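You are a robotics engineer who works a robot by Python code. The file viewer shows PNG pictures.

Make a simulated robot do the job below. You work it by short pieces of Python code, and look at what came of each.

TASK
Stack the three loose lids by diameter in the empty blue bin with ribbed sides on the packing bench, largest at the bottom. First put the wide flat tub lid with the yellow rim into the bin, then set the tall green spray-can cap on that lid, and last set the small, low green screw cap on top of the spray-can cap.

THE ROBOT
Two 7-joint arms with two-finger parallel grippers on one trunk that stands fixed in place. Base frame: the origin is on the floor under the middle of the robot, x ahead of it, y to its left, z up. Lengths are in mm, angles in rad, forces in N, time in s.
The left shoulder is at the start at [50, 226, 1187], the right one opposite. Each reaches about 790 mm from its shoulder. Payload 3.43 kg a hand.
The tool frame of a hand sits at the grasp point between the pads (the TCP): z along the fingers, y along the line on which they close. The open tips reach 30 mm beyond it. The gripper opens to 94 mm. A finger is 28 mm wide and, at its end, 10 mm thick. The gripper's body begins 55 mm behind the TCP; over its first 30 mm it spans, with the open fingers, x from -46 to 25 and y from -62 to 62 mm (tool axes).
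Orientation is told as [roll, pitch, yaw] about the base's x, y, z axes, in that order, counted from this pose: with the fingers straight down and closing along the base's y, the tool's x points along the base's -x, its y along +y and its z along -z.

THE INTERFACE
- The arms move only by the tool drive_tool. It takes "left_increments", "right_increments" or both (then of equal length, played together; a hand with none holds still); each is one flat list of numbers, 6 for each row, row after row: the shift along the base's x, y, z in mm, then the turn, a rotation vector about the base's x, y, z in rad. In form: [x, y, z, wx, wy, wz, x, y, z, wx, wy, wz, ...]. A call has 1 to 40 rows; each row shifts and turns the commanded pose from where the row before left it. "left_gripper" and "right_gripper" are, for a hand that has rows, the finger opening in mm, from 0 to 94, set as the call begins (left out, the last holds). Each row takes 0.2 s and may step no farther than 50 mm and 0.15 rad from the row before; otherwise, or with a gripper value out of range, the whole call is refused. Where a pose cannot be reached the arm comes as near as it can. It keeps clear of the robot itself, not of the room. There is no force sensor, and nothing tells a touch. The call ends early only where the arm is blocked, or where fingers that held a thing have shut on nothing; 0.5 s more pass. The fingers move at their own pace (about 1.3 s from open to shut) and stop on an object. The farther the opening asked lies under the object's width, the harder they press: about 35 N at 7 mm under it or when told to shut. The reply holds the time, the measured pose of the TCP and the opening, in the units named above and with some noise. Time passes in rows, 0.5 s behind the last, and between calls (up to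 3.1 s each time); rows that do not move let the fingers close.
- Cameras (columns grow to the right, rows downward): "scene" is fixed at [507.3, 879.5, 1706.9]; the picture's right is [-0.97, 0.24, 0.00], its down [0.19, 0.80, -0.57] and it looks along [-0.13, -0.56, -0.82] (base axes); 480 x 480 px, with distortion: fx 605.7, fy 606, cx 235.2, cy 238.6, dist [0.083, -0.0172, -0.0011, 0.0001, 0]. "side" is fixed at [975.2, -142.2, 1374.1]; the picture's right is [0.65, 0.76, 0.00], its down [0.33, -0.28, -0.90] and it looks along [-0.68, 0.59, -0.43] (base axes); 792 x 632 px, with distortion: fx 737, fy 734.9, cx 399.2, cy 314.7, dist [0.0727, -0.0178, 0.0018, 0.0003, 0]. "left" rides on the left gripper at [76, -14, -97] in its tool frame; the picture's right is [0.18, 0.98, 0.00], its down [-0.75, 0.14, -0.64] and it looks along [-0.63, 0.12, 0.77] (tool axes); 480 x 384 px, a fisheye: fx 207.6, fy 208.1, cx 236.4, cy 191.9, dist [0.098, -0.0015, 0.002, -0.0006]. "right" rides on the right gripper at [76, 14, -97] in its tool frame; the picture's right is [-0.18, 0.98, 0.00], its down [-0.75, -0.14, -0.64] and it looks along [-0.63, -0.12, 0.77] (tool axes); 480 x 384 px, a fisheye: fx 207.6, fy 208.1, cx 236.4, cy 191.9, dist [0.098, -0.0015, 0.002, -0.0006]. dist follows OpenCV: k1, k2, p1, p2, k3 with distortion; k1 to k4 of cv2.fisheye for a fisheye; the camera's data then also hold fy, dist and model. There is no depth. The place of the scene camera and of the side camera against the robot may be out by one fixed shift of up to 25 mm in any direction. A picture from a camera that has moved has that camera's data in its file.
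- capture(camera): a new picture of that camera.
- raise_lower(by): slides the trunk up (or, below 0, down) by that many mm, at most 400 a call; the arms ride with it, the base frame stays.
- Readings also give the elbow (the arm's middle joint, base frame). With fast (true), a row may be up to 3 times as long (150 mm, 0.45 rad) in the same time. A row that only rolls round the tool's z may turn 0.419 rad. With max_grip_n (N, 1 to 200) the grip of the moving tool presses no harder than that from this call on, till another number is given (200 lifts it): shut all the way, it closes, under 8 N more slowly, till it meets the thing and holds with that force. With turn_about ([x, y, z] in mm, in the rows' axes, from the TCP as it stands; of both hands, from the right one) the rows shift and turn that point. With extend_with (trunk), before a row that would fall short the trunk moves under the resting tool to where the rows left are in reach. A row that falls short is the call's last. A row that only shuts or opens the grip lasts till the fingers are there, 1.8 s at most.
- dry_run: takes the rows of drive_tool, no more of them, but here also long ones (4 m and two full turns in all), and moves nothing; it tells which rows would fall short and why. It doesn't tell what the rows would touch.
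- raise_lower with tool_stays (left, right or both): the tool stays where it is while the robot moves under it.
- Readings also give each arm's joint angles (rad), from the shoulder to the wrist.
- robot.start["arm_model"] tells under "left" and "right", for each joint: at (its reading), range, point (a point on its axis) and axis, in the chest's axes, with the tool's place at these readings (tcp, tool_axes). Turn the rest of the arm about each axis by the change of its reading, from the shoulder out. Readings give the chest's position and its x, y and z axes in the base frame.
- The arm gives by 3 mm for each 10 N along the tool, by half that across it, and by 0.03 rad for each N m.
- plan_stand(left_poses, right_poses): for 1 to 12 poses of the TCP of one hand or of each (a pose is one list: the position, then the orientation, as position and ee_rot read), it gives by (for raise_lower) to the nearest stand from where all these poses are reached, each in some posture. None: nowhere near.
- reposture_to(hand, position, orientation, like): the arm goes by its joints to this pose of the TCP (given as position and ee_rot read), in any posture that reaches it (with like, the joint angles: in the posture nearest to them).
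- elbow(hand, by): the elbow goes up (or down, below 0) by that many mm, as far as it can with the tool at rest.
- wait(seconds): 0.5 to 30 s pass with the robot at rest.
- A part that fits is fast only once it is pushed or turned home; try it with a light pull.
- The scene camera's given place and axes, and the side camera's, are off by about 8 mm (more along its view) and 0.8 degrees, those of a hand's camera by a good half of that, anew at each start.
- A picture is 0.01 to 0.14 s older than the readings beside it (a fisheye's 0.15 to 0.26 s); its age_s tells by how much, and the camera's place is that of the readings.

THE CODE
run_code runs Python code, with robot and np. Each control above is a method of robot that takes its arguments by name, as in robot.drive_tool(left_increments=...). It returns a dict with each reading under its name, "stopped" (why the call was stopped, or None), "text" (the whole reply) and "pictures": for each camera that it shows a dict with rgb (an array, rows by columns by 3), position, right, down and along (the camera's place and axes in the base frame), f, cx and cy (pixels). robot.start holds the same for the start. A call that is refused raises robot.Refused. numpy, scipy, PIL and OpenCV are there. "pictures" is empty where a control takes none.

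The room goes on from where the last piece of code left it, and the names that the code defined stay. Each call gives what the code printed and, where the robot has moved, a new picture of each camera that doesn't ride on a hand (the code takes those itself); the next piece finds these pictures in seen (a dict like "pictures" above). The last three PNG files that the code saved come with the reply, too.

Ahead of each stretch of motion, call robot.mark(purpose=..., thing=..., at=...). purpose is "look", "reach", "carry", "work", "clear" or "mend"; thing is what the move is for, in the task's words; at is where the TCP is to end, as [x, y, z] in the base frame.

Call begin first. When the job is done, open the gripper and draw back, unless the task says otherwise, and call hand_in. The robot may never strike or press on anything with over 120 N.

Request:
begin()

```text
The code runs in /workdir/runs/start0.
time: 0.0
left_position: [267.3, 310.0, 1195.1]
left_ee_rot: [0.0, 0.001, -0.002]
left_opening: 93.9
left_joint angles: [0.267, 2.182, 0.227, 2.204, -0.791, 1.592, -2.512]
left_elbow: [23.3, 472.2, 1366.6]
right_position: [409.2, 17.0, 1180.0]
right_ee_rot: [0.0, 0.0, 0.0]
right_opening: 94.2
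right_joint angles: [1.944, 0.171, -1.442, 1.466, -1.216, 1.791, -1.782]
right_elbow: [329.0, -256.8, 1299.0]
trunk travel left (down, up): [-215.0, 52.0]
chest position: [-0.3, 0.8, 1187.2]
chest axes: [[1.0, 0.0, 0.0], [0.0, 1.0, 0.0], [0.0, 0.0, 1.0]]
at 0 s; pictures: scene, side
```

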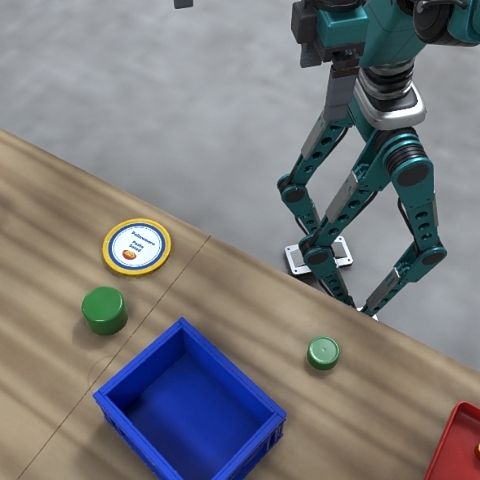

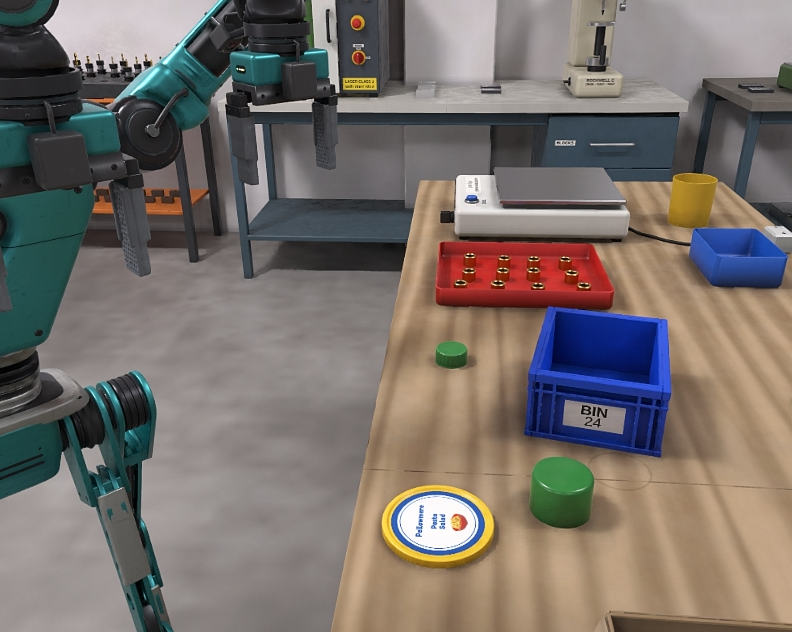

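```python
import cv2, json
from PIL import Image
s=robot.start
for k,v in s.items():
    if k not in('pictures','text'): print(k, v)
for c,p in s['pictures'].items():
    print(c,{k:(v if k!='rgb' else v.shape) for k,v in p.items()})
P0={}
for c in ['scene','side','left','right']:
    r=robot.capture(camera=c)
    P0[c]=r['pictures'][c]
    print(c,{k:(v if k!='rgb' else v.shape) for k,v in P0[c].items()})
def save(img,name,sc=1,box=None):
    if box: img=img[box[1]:box[3],box[0]:box[2]]
    if sc!=1: img=cv2.resize(img,None,fx=sc,fy=sc,interpolation=cv2.INTER_CUBIC)
    Image.fromarray(np.ascontiguousarray(img).astype(np.uint8)).save(name)
save(P0['scene']['rgb'],'scene.png',2)
save(P0['left']['rgb'],'left.png',2)
save(P0['right']['rgb'],'right.png',2)
```

```text
stopped None
time 0.0
left_position [267.3, 310.0, 1195.1]
left_ee_rot [0.0, 0.001, -0.002]
left_opening 93.9
left_joint angles [0.267, 2.182, 0.227, 2.204, -0.791, 1.592, -2.512]
left_elbow [23.3, 472.2, 1366.6]
right_position [409.2, 17.0, 1180.0]
right_ee_rot [0.0, 0.0, 0.0]
right_opening 94.2
right_joint angles [1.944, 0.171, -1.442, 1.466, -1.216, 1.791, -1.782]
right_elbow [329.0, -256.8, 1299.0]
trunk travel left (down, up) [-215.0, 52.0]
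chest position [-0.3, 0.8, 1187.2]
chest axes [[1.0, 0.0, 0.0], [0.0, 1.0, 0.0], [0.0, 0.0, 1.0]]
arm_model {'left': {'at': [0.26756, 2.18166, 0.22637, 2.20522, -0.79029, 1.59261, -2.51223], 'range': [[-1.15192, 2.96706], [-0.40143, 2.56563], [-2.56563, 2.56563], [0.03491, 2.51327], [-2.86234, 2.86234], [-2.00713, 2.00713], [-3.00197, 3.00197]], 'point': [[50.0, 161.2, 0.0], [50.0, 225.6, 0.0], [36.2, 300.3, 50.4], [21.8, 471.9, 176.8], [105.9, 428.1, 192.9], [267.3, 310.3, 197.4], [267.4, 310.3, 142.4]], 'axis': [[0.0, -1.0, 0.0], [0.9644, 0.0, 0.2643], [0.1516, -0.8191, -0.5532], [0.4275, 0.559, -0.7105], [-0.8077, 0.5892, -0.0224], [0.5894, 0.8079, -0.0002], [-0.0004, 0.0005, 1.0]], 'slides': [False, False, False, False, False, False, False], 'tcp': [267.4, 310.2, 7.4], 'tool_axes': [[-1.0, 0.0009, -0.0004], [0.0009, 1.0, -0.0005], [0.0004, -0.0005, -1.0]]}, 'right': {'at': [1.94499, 0.17157, -1.44147, 1.46677, -1.2158, 1.79018, -1.7825], 'range': [[-1.15192, 2.96706], [-0.40143, 2.56563], [-2.56563, 2.56563], [0.03491, 2.51327], [-2.86234, 2.86234], [-2.00713, 2.00713], [-3.00197, 3.00197]], 'point': [[50.0, -161.2, 0.0], [50.0, -225.6, 0.0], [133.6, -241.2, 32.8], [330.8, -257.9, 113.1], [368.1, -173.6, 140.4], [409.1, 17.1, 184.0], [409.1, 17.2, 129.0]], 'axis': [[0.0, -1.0, 0.0], [0.3656, 0.0, -0.9308], [0.9171, -0.1707, 0.3602], [-0.383, -0.127, 0.915], [0.2051, 0.9541, 0.2183], [-0.9777, 0.2102, -0.0002], [0.0003, 0.0007, -1.0]], 'slides': [False, False, False, False, False, False, False], 'tcp': [409.2, 17.3, -6.0], 'tool_axes': [[-1.0, 0.0, -0.0003], [0.0, 1.0, 0.0007], [0.0003, 0.0007, -1.0]]}}
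scene {'position': array([ 507.3,  879.5, 1706.9]), 'right': array([-0.9719,  0.2353,  0.    ]), 'down': array([ 0.1929,  0.7964, -0.5731]), 'along': array([-0.1349, -0.557 , -0.8195]), 'f': 605.7, 'cx': 235.2, 'cy': 238.6, 'fy': 606.0, 'dist': array([ 0.083 , -0.0172, -0.0011,  0.0001,  0.    ]), 'model': 'radial', 'age_s': 0.048, 'rgb': (480, 480, 3)}
right {'position': array([ 333.1,   30.9, 1279.1]), 'right': array([0.1857, 0.9826, 0.0014]), 'down': array([ 0.7538, -0.1434,  0.6413]), 'along': array([ 0.6304, -0.118 , -0.7673]), 'f': 207.6, 'cx': 236.4, 'cy': 191.9, 'fy': 208.1, 'dist': array([ 0.098 , -0.0015,  0.002 , -0.0006]), 'model': 'fisheye', 'age_s': 0.201, 'rgb': (384, 480, 3)}
left {'position': array([ 189.5,  296.5, 1290.7]), 'right': array([-1.826e-01,  9.832e-01, -3.000e-04]), 'down': array([0.7537, 0.1402, 0.6422]), 'along': array([ 0.6314,  0.1171, -0.7665]), 'f': 207.6, 'cx': 236.4, 'cy': 191.9, 'fy': 208.1, 'dist': array([ 0.098 , -0.0015,  0.002 , -0.0006]), 'model': 'fisheye', 'age_s': 0.191, 'rgb': (384, 480, 3)}
side {'position': array([ 975.2, -142.2, 1374.1]), 'right': array([0.6516, 0.7586, 0.    ]), 'down': array([ 0.326 , -0.28  , -0.9029]), 'along': array([-0.6849,  0.5884, -0.4297]), 'f': 737.0, 'cx': 399.2, 'cy': 314.7, 'fy': 734.9, 'dist': array([ 0.0727, -0.0178,  0.0018,  0.0003,  0.    ]), 'model': 'radial', 'age_s': 0.074, 'rgb': (632, 792, 3)}
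scene {'position': array([ 507.3,  879.5, 1706.9]), 'right': array([-0.9719,  0.2353,  0.    ]), 'down': array([ 0.1929,  0.7964, -0.5731]), 'along': array([-0.1349, -0.557 , -0.8195]), 'f': 605.7, 'cx': 235.2, 'cy': 238.6, 'fy': 606.0, 'dist': array([ 0.083 , -0.0172, -0.0011,  0.0001,  0.    ]), 'model': 'radial', 'age_s': 0.048, 'rgb': (480, 480, 3)}
side {'position': array([ 975.2, -142.2, 1374.1]), 'right': array([0.6516, 0.7586, 0.    ]), 'down': array([ 0.326 , -0.28  , -0.9029]), 'along': array([-0.6849,  0.5884, -0.4297]), 'f': 737.0, 'cx': 399.2, 'cy': 314.7, 'fy': 734.9, 'dist': array([ 0.0727, -0.0178,  0.0018,  0.0003,  0.    ]), 'model': 'radial', 'age_s': 0.074, 'rgb': (632, 792, 3)}
left {'position': array([ 189.5,  296.5, 1290.7]), 'right': array([-1.826e-01,  9.832e-01, -3.000e-04]), 'down': array([0.7537, 0.1402, 0.6422]), 'along': array([ 0.6314,  0.1171, -0.7665]), 'f': 207.6, 'cx': 236.4, 'cy': 191.9, 'fy': 208.1, 'dist': array([ 0.098 , -0.0015,  0.002 , -0.0006]), 'model': 'fisheye', 'age_s': 0.191, 'rgb': (384, 480, 3)}
right {'position': array([ 333.1,   30.9, 1279.1]), 'right': array([0.1857, 0.9826, 0.0014]), 'down': array([ 0.7538, -0.1434,  0.6413]), 'along': array([ 0.6304, -0.118 , -0.7673]), 'f': 207.6, 'cx': 236.4, 'cy': 191.9, 'fy': 208.1, 'dist': array([ 0.098 , -0.0015,  0.002 , -0.0006]), 'model': 'fisheye', 'age_s': 0.201, 'rgb': (384, 480, 3)}
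at 0 s; pictures: scene.png, left.png, right.png
```

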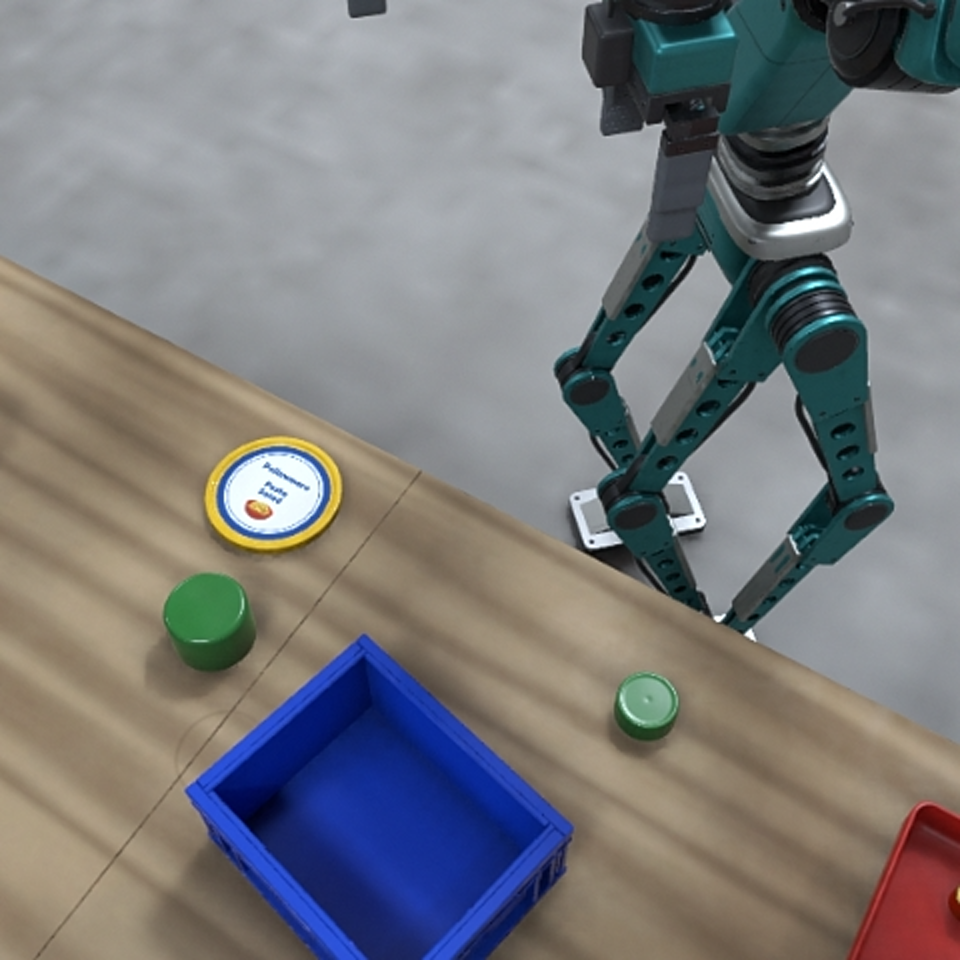

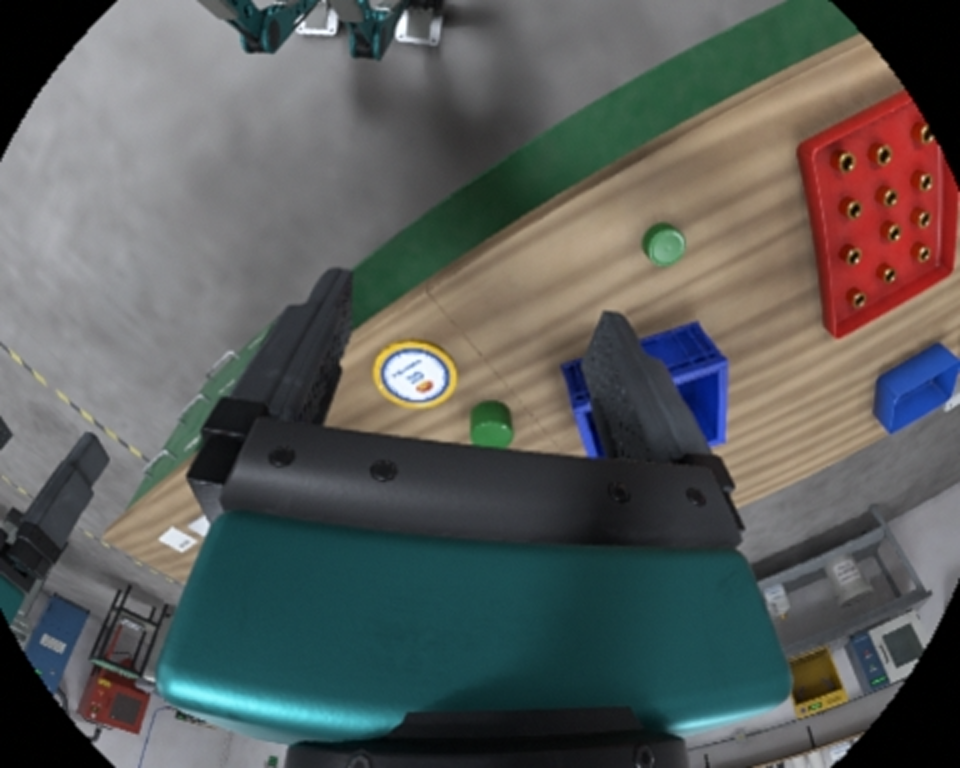

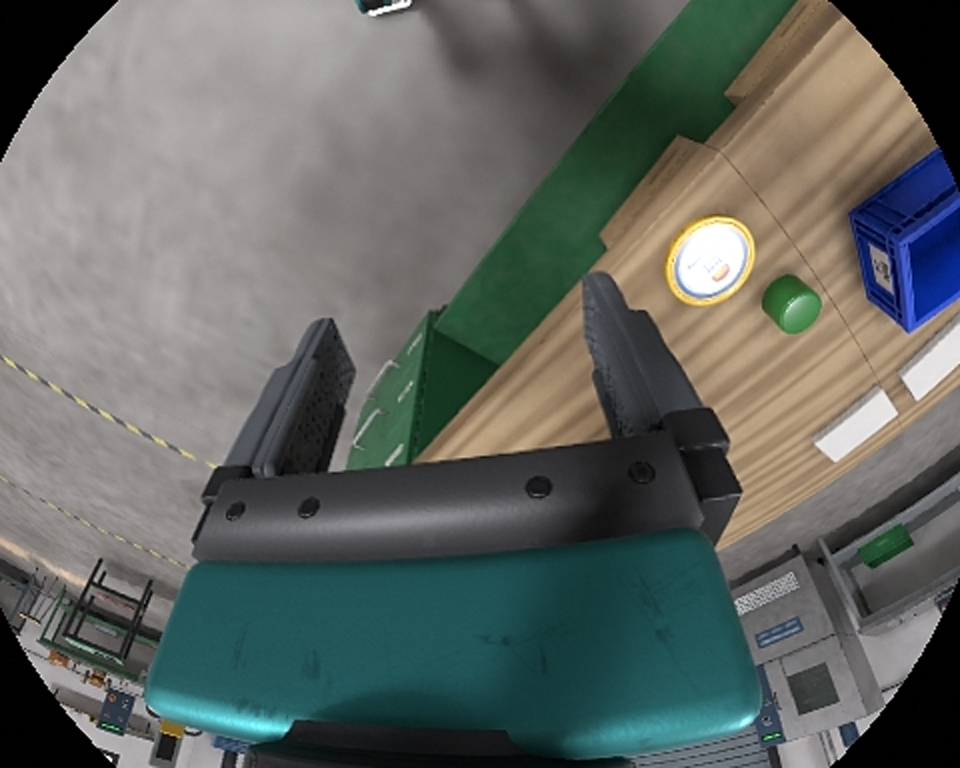

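```python
def Rcam(p):
    R=np.array([p['right'],p['down'],p['along']],float)
    u,_,vt=np.linalg.svd(R); return u@vt
def Kc(p): return np.array([[p['f'],0,p['cx']],[0,p['fy'],p['cy']],[0,0,1.]])
def proj(p,X):
    X=np.atleast_2d(np.array(X,float)); Xc=(X-p['position'])@Rcam(p).T
    if p['model']=='fisheye':
        r=np.hypot(Xc[:,0],Xc[:,1])+1e-9; th=np.arctan2(r,Xc[:,2]); k=p['dist']
        td=th*(1+k[0]*th**2+k[1]*th**4+k[2]*th**6+k[3]*th**8)
        return np.c_[p['f']*td*Xc[:,0]/r+p['cx'],p['fy']*td*Xc[:,1]/r+p['cy']]
    return cv2.projectPoints(Xc,np.zeros(3),np.zeros(3),Kc(p),np.array(p['dist'],float))[0][:,0]
def ray(p,uv):
    uv=np.atleast_2d(np.array(uv,float))
    if p['model']=='fisheye':
        x=(uv[:,0]-p['cx'])/p['f']; y=(uv[:,1]-p['cy'])/p['fy']; td=np.hypot(x,y)+1e-12; k=p['dist']; th=td.copy()
        for i in range(20):
            f=th*(1+k[0]*th**2+k[1]*th**4+k[2]*th**6+k[3]*th**8)-td
            th-=f/(1+3*k[0]*th**2+5*k[1]*th**4+7*k[2]*th**6+9*k[3]*th**8)
        d=np.c_[np.sin(th)*x/td,np.sin(th)*y/td,np.cos(th)]
    else:
        n=cv2.undistortPoints(uv[:,None,:],Kc(p),np.array(p['dist'],float))[:,0]
        d=np.c_[n,np.ones(len(n))]; d/=np.linalg.norm(d,axis=1)[:,None]
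    return d@Rcam(p)
def onz(p,uv,z):
    d=ray(p,uv); t=(z-p['position'][2])/d[:,2]; return p['position']+d*t[:,None]
def tri(obs):
    A=np.zeros((3,3));b=np.zeros(3)
    for p,uv in obs:
        d=ray(p,uv)[0]; M=np.eye(3)-np.outer(d,d); A+=M; b+=M@p['position']
    X=np.linalg.solve(A,b)
    return X,[np.round(proj(p,X)[0]-uv,1).tolist() for p,uv in obs]
def avgcap(c,n=6):
    ps=[robot.capture(camera=c)['pictures'][c] for i in range(n)]
    p=dict(ps[-1]); p['rgb']=np.mean([q['rgb'].astype(float) for q in ps],0).round().astype(np.uint8)
    for k in ['position','right','down','along']: p[k]=np.mean([q[k] for q in ps],0)
    return p
for c in P0: P0[c]=avgcap(c)
np.set_printoptions(precision=2,suppress=True)
save(P0['scene']['rgb'],'a.png',4,(70,200,360,480))
save(P0['side']['rgb'],'b.png',4,(370,290,690,580))
print(robot.capture(camera='side')['text'])
```

```text
taken
at 0 s; pictures: a.png, b.png
```

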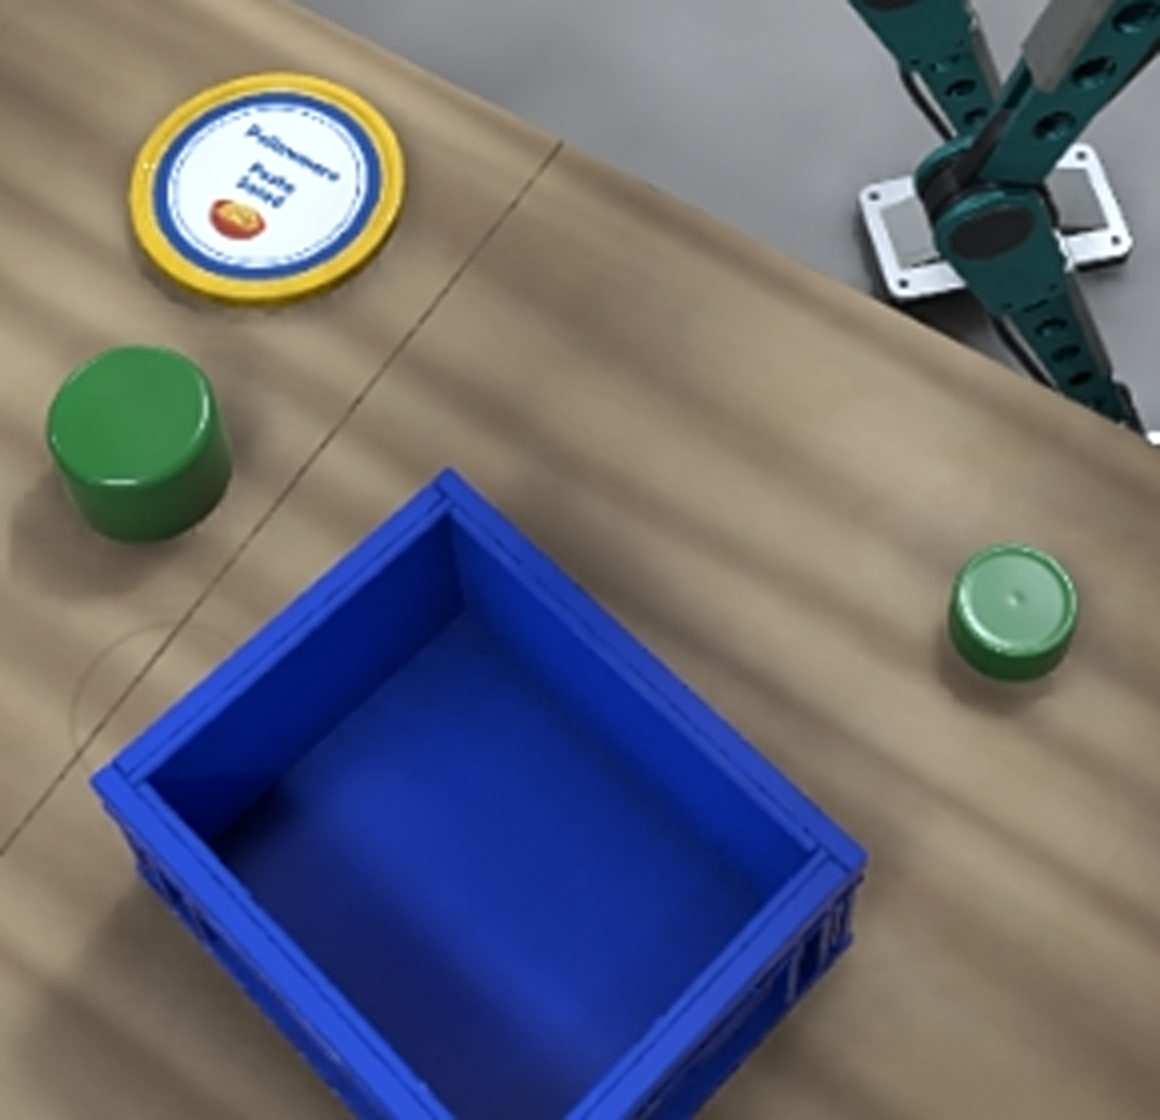

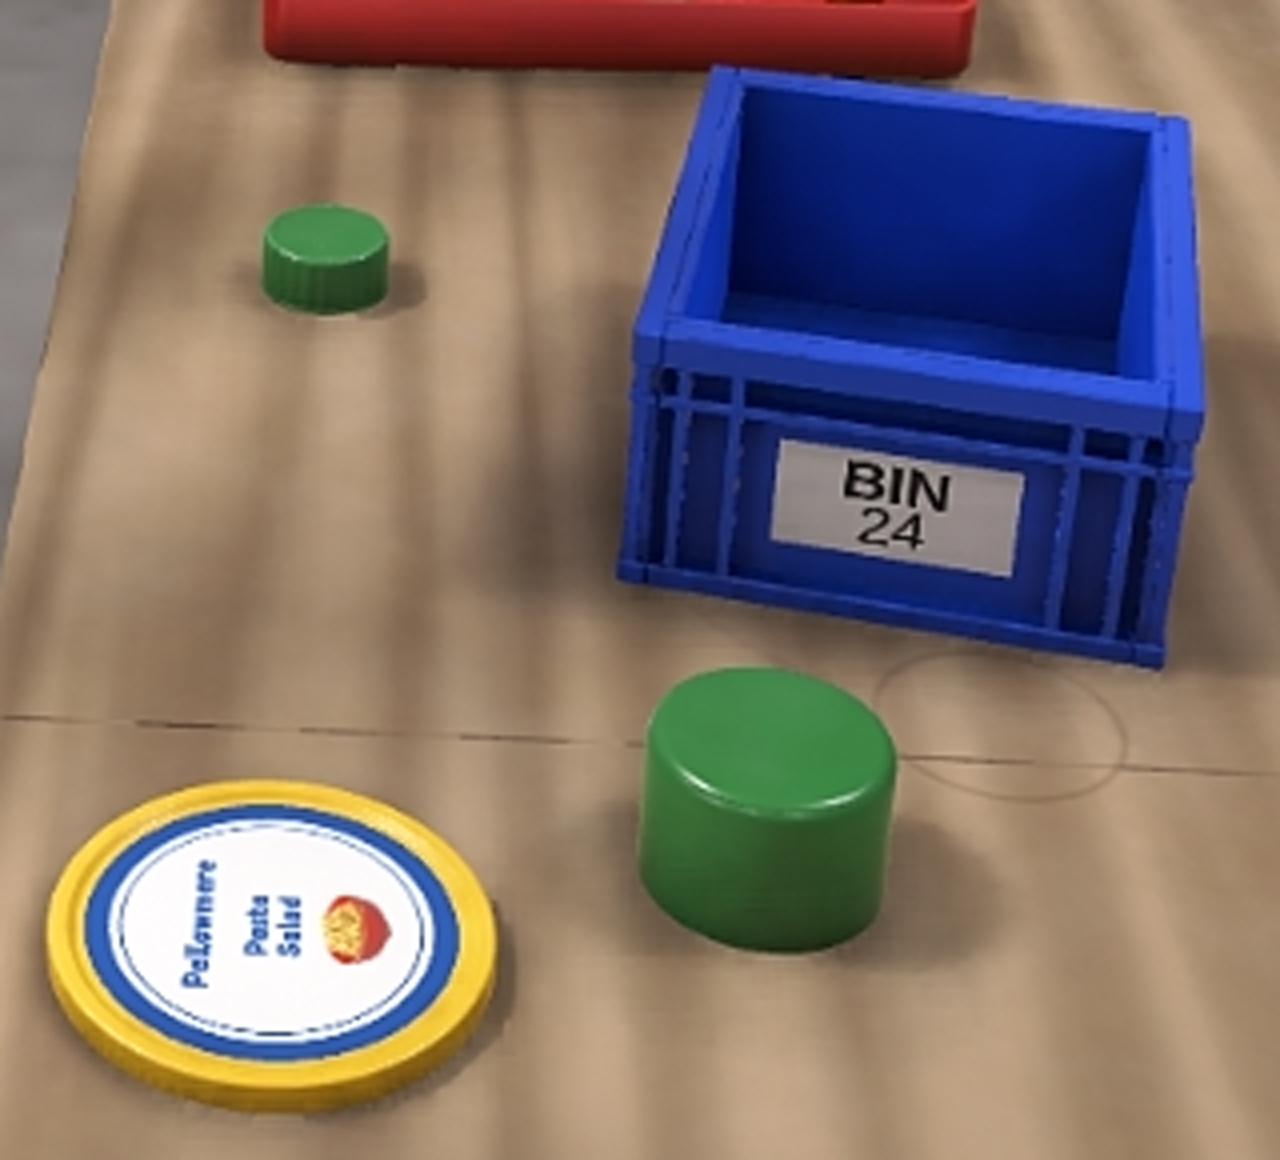

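```python
def z2p(uv,box,sc): return np.array([(uv[0]+.5)/sc-.5+box[0],(uv[1]+.5)/sc-.5+box[1]])
A=lambda u,v:(P0['scene'],z2p((u,v),(70,200),4))
B=lambda u,v:(P0['side'],z2p((u,v),(370,290),4))
L=lambda u,v:(P0['left'],z2p((u,v),(0,0),2))
Rr=lambda u,v:(P0['right'],z2p((u,v),(0,0),2))
print('lid',tri([A(267,185),B(271,928)]))
print('lid',tri([A(267,185),B(271,928),L(415,374),Rr(711,260)]))
print('lid LR',tri([L(415,374),Rr(711,260)]))
print('spray',tri([A(131,414),B(772,738)]))
print('small',tri([A(1015,599),B(326,235)]))
print('c1',tri([A(448,467),B(636,331)]))
print('c2',tri([A(92,781),B(1203,410)]))
print('c3',tri([A(867,854),B(714,67)]))
print('seam',tri([A(562,143),(P0['side'],np.array([364,469.]))]))
save(P0['left']['rgb'],'a.png',5,(170,95,390,250))
save(P0['right']['rgb'],'b.png',6,(310,55,480,190))
```

```text
lid (array([539.01, 277.28, 851.3 ]), [[-2.6, 2.6], [-5.4, -2.8]])
lid (array([543.76, 276.83, 853.97]), [[-5.7, 2.1], [-2.6, -2.3], [-2.0, -0.9], [2.3, -2.5]])
lid LR (array([558.83, 281.68, 837.03]), [[-0.1, -0.2], [0.1, 0.2]])
spray (array([603.12, 396.15, 889.43]), [[-3.1, 2.5], [-5.5, -2.1]])
small (array([292.76, 538.51, 864.5 ]), [[-2.4, 2.8], [-3.3, -1.8]])
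c1 (array([490.6 , 471.28, 934.86]), [[-2.6, 2.5], [-4.0, -1.7]])
c2 (array([624.25, 555.63, 935.67]), [[-3.2, 2.3], [-4.4, -1.1]])
c3 (array([384.7 , 639.  , 933.98]), [[-2.5, 2.7], [-3.1, -1.3]])
seam (array([411.43, 280.6 , 843.36]), [[-2.4, 2.9], [-4.8, -2.9]])
at 0 s; pictures: a.png, b.png
```

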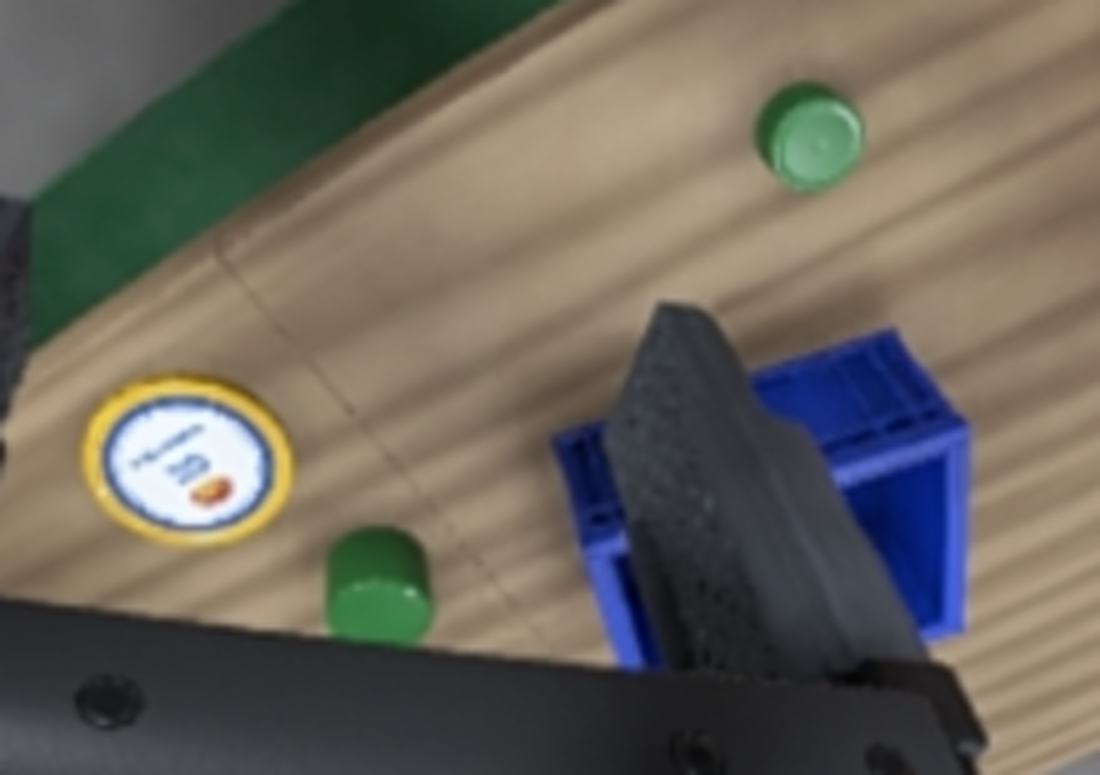

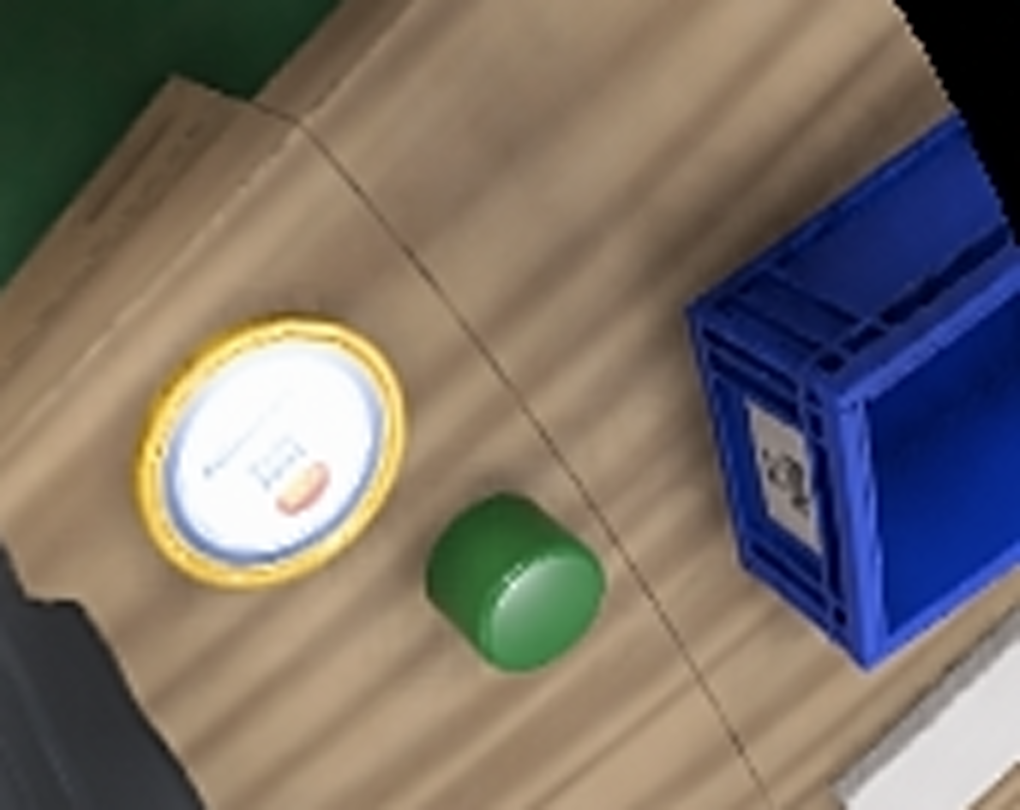

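```python
save(P0['side']['rgb'],'a.png',10,(375,478,505,575))
save(P0['side']['rgb'],'b.png',6,(200,0,370,200))
save(P0['side']['rgb'],'c.png',4,(0,40,200,320))
```

```text
at 0 s; pictures: a.png, b.png, c.png
```

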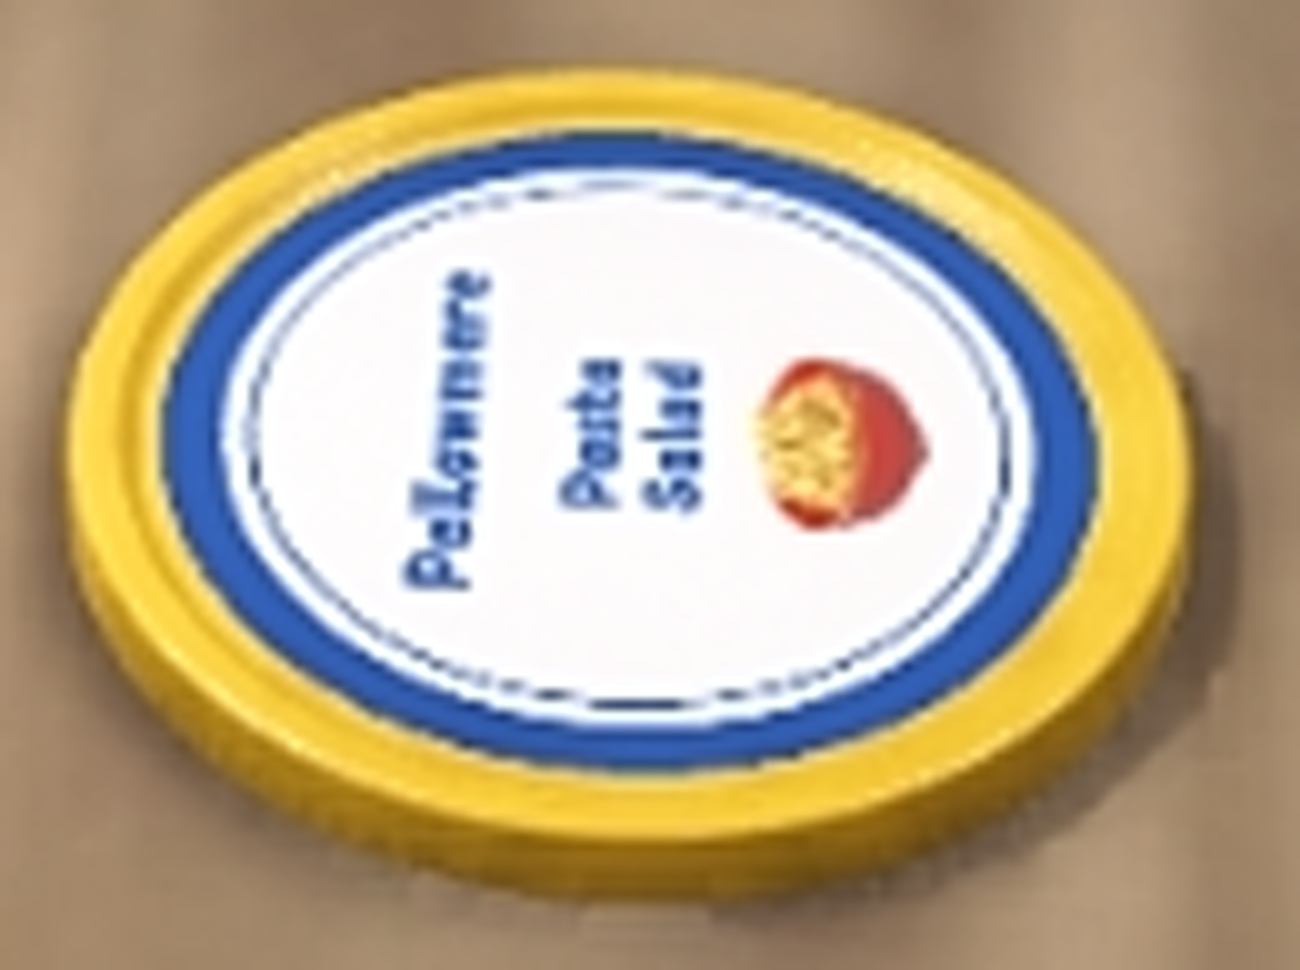

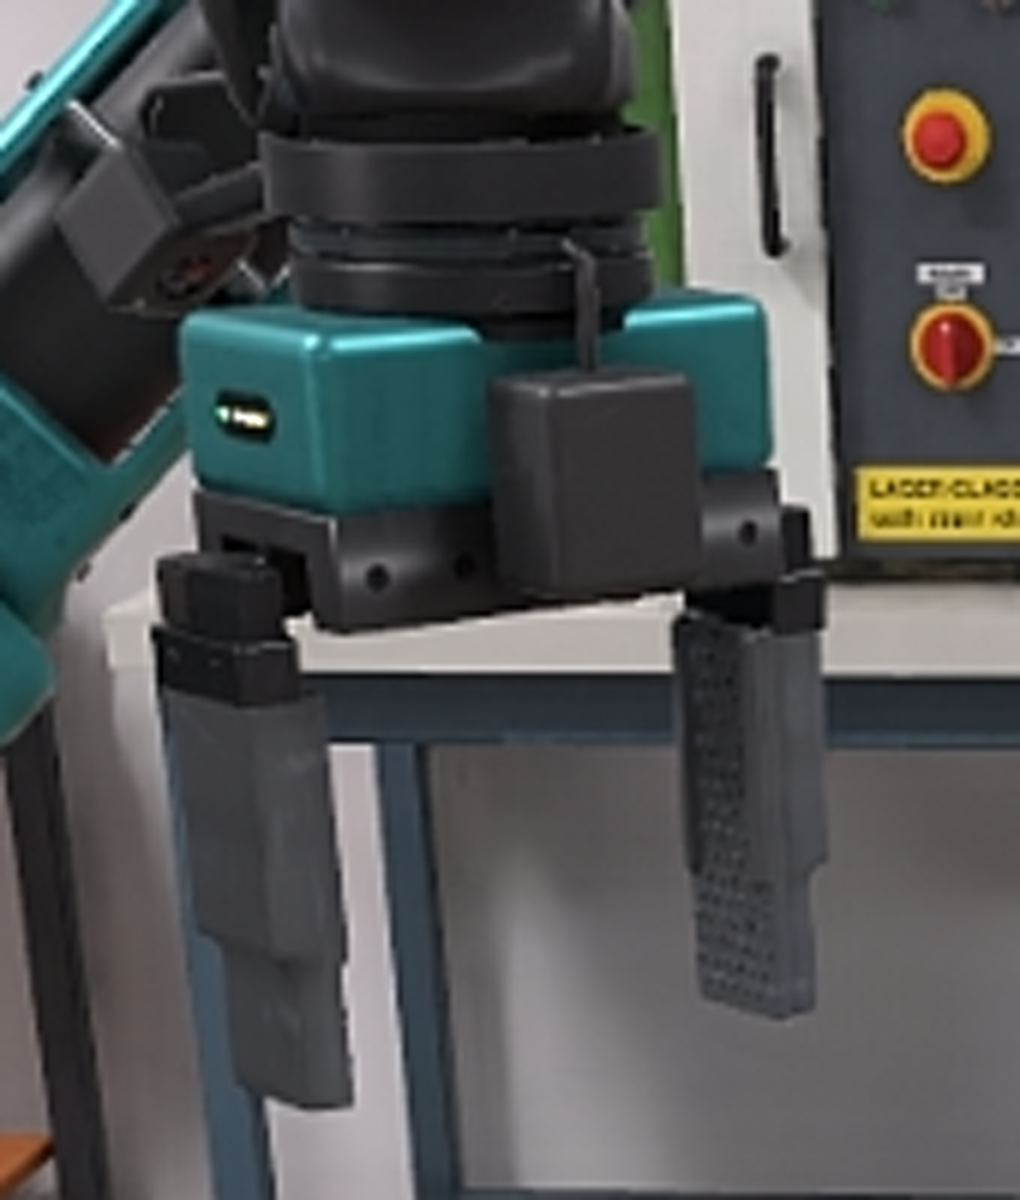

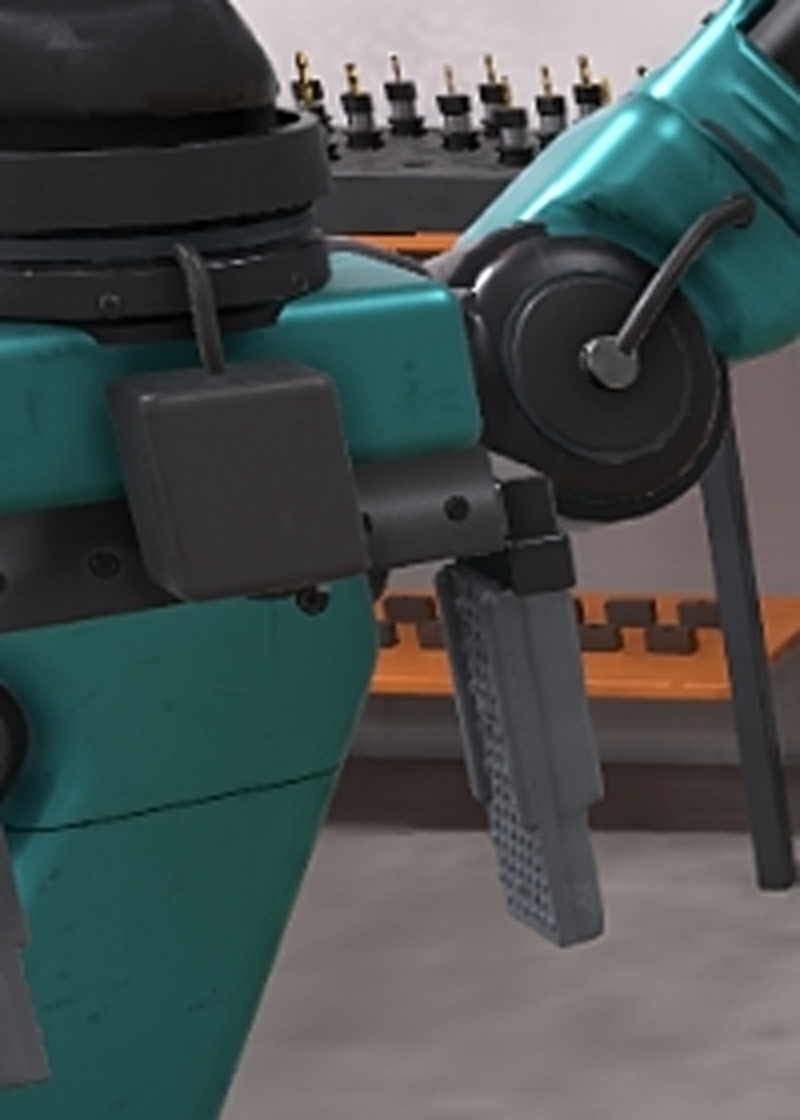

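```python
from scipy.spatial.transform import Rotation as Rot
R0=np.diag([-1.,1,-1])
def Rtool(rpy): return Rot.from_euler('xyz',rpy).as_matrix()@R0   # columns: tool axes
def rpy_of(R): return Rot.from_matrix(R@R0).as_euler('xyz')
def boxedges(x,y,z):
    c=[[a,b,d] for a in x for b in y for d in z]
    return [(np.array(c[i],float),np.array(c[j],float)) for i in range(8) for j in range(i) if bin(i^j).count('1')==1]
def hand_edges(w):
    E=[]
    for sg in(1,-1):
        E+=boxedges((-14,14),(sg*w/2,sg*(w/2+10)),(2,30))
        E+=boxedges((-14,14),(sg*w/2,sg*(w/2+15)),(-55,2))
    E+=boxedges((-25,25),(-55,55),(-105,-55))
    return E
def view(p,box,sc,lines=(),pts=(),name='a.png',gain=1):
    img=cv2.resize(p['rgb'][box[1]:box[3],box[0]:box[2]],None,fx=sc,fy=sc,interpolation=cv2.INTER_CUBIC)
    img=np.ascontiguousarray(np.clip(img*float(gain),0,255).astype(np.uint8))
    f=lambda X:((proj(p,X)-box[:2]+.5)*sc-.5)
    for l in lines:
        l=np.array(l)
        if len(l)==2: l=np.linspace(l[0],l[1],10)
        cv2.polylines(img,[np.round(f(l)*16).astype(np.int32)],False,(255,0,0),1,cv2.LINE_AA,4)
    for X in pts:
        cv2.circle(img,tuple(np.round(f(X)[0]).astype(int).tolist()),3,(255,0,255),-1)
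    if name: Image.fromarray(img).save(name)
    return img
def hl(pos,rpy,w):
    R=Rtool(rpy); return [(pos+R@a,pos+R@b) for a,b in hand_edges(w)]
HL=hl(np.array(s['left_position']),s['left_ee_rot'],94)+hl(np.array(s['right_position']),s['right_ee_rot'],94)
view(P0['side'],(0,0,370,320),3,HL,name='a.png')
view(P0['scene'],(150,0,400,150),5,HL,name='b.png')
view(P0['left'],(70,100,410,384),3,HL[:len(HL)//2],name='c.png')
```

```text
at 0 s; pictures: a.png, b.png, c.png
```

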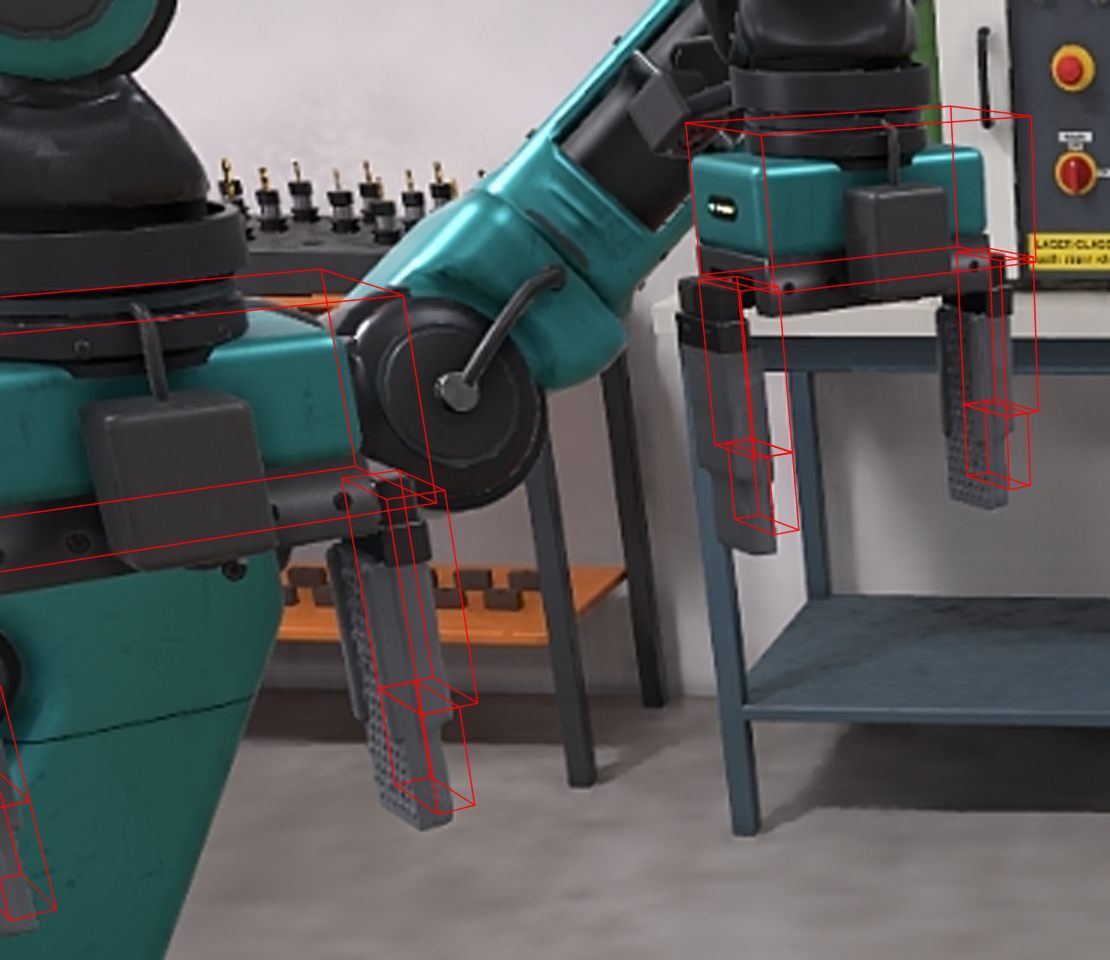

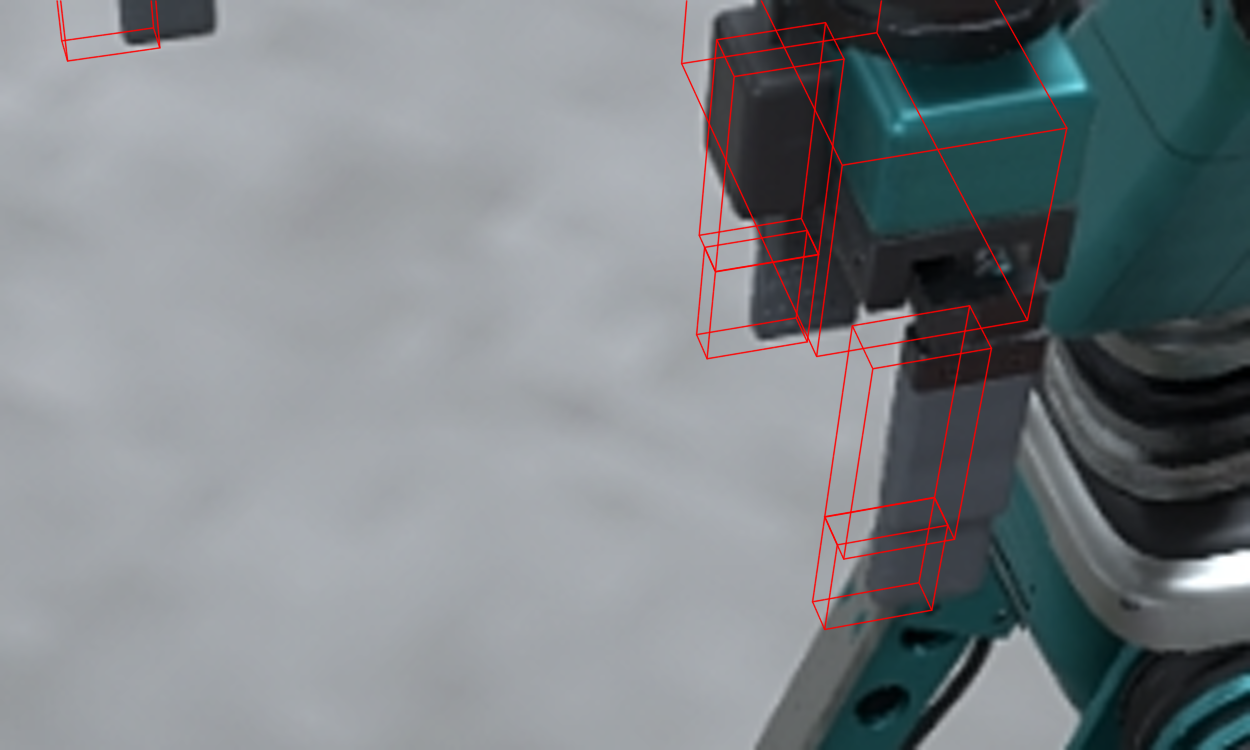

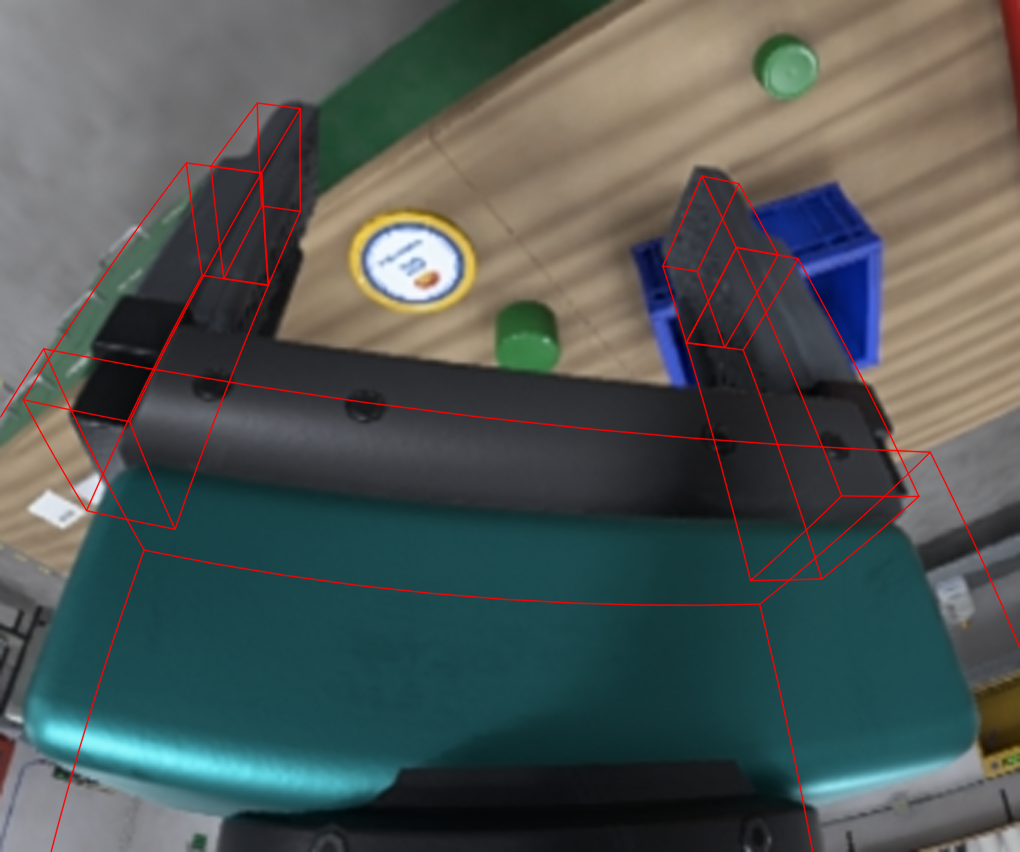

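```python
view(P0['left'],(390,35,480,230),6,name='a.png')
view(P0['side'],(425,220,792,320),4,name='b.png')
i1=view(P0['left'],(130,120,200,200),10,HL[:len(HL)//2],name=None,gain=1.8)
i2=view(P0['left'],(280,145,350,225),10,HL[:len(HL)//2],name=None,gain=1.8)
i3=view(P0['right'],(125,145,195,225),10,HL[len(HL)//2:],name=None,gain=1.5)
i4=view(P0['right'],(280,125,350,205),10,HL[len(HL)//2:],name=None,gain=1.5)
save(np.vstack([np.hstack([i1,i2]),np.hstack([i3,i4])]),'c.png')
```

```text
at 0 s; pictures: a.png, b.png, c.png
```

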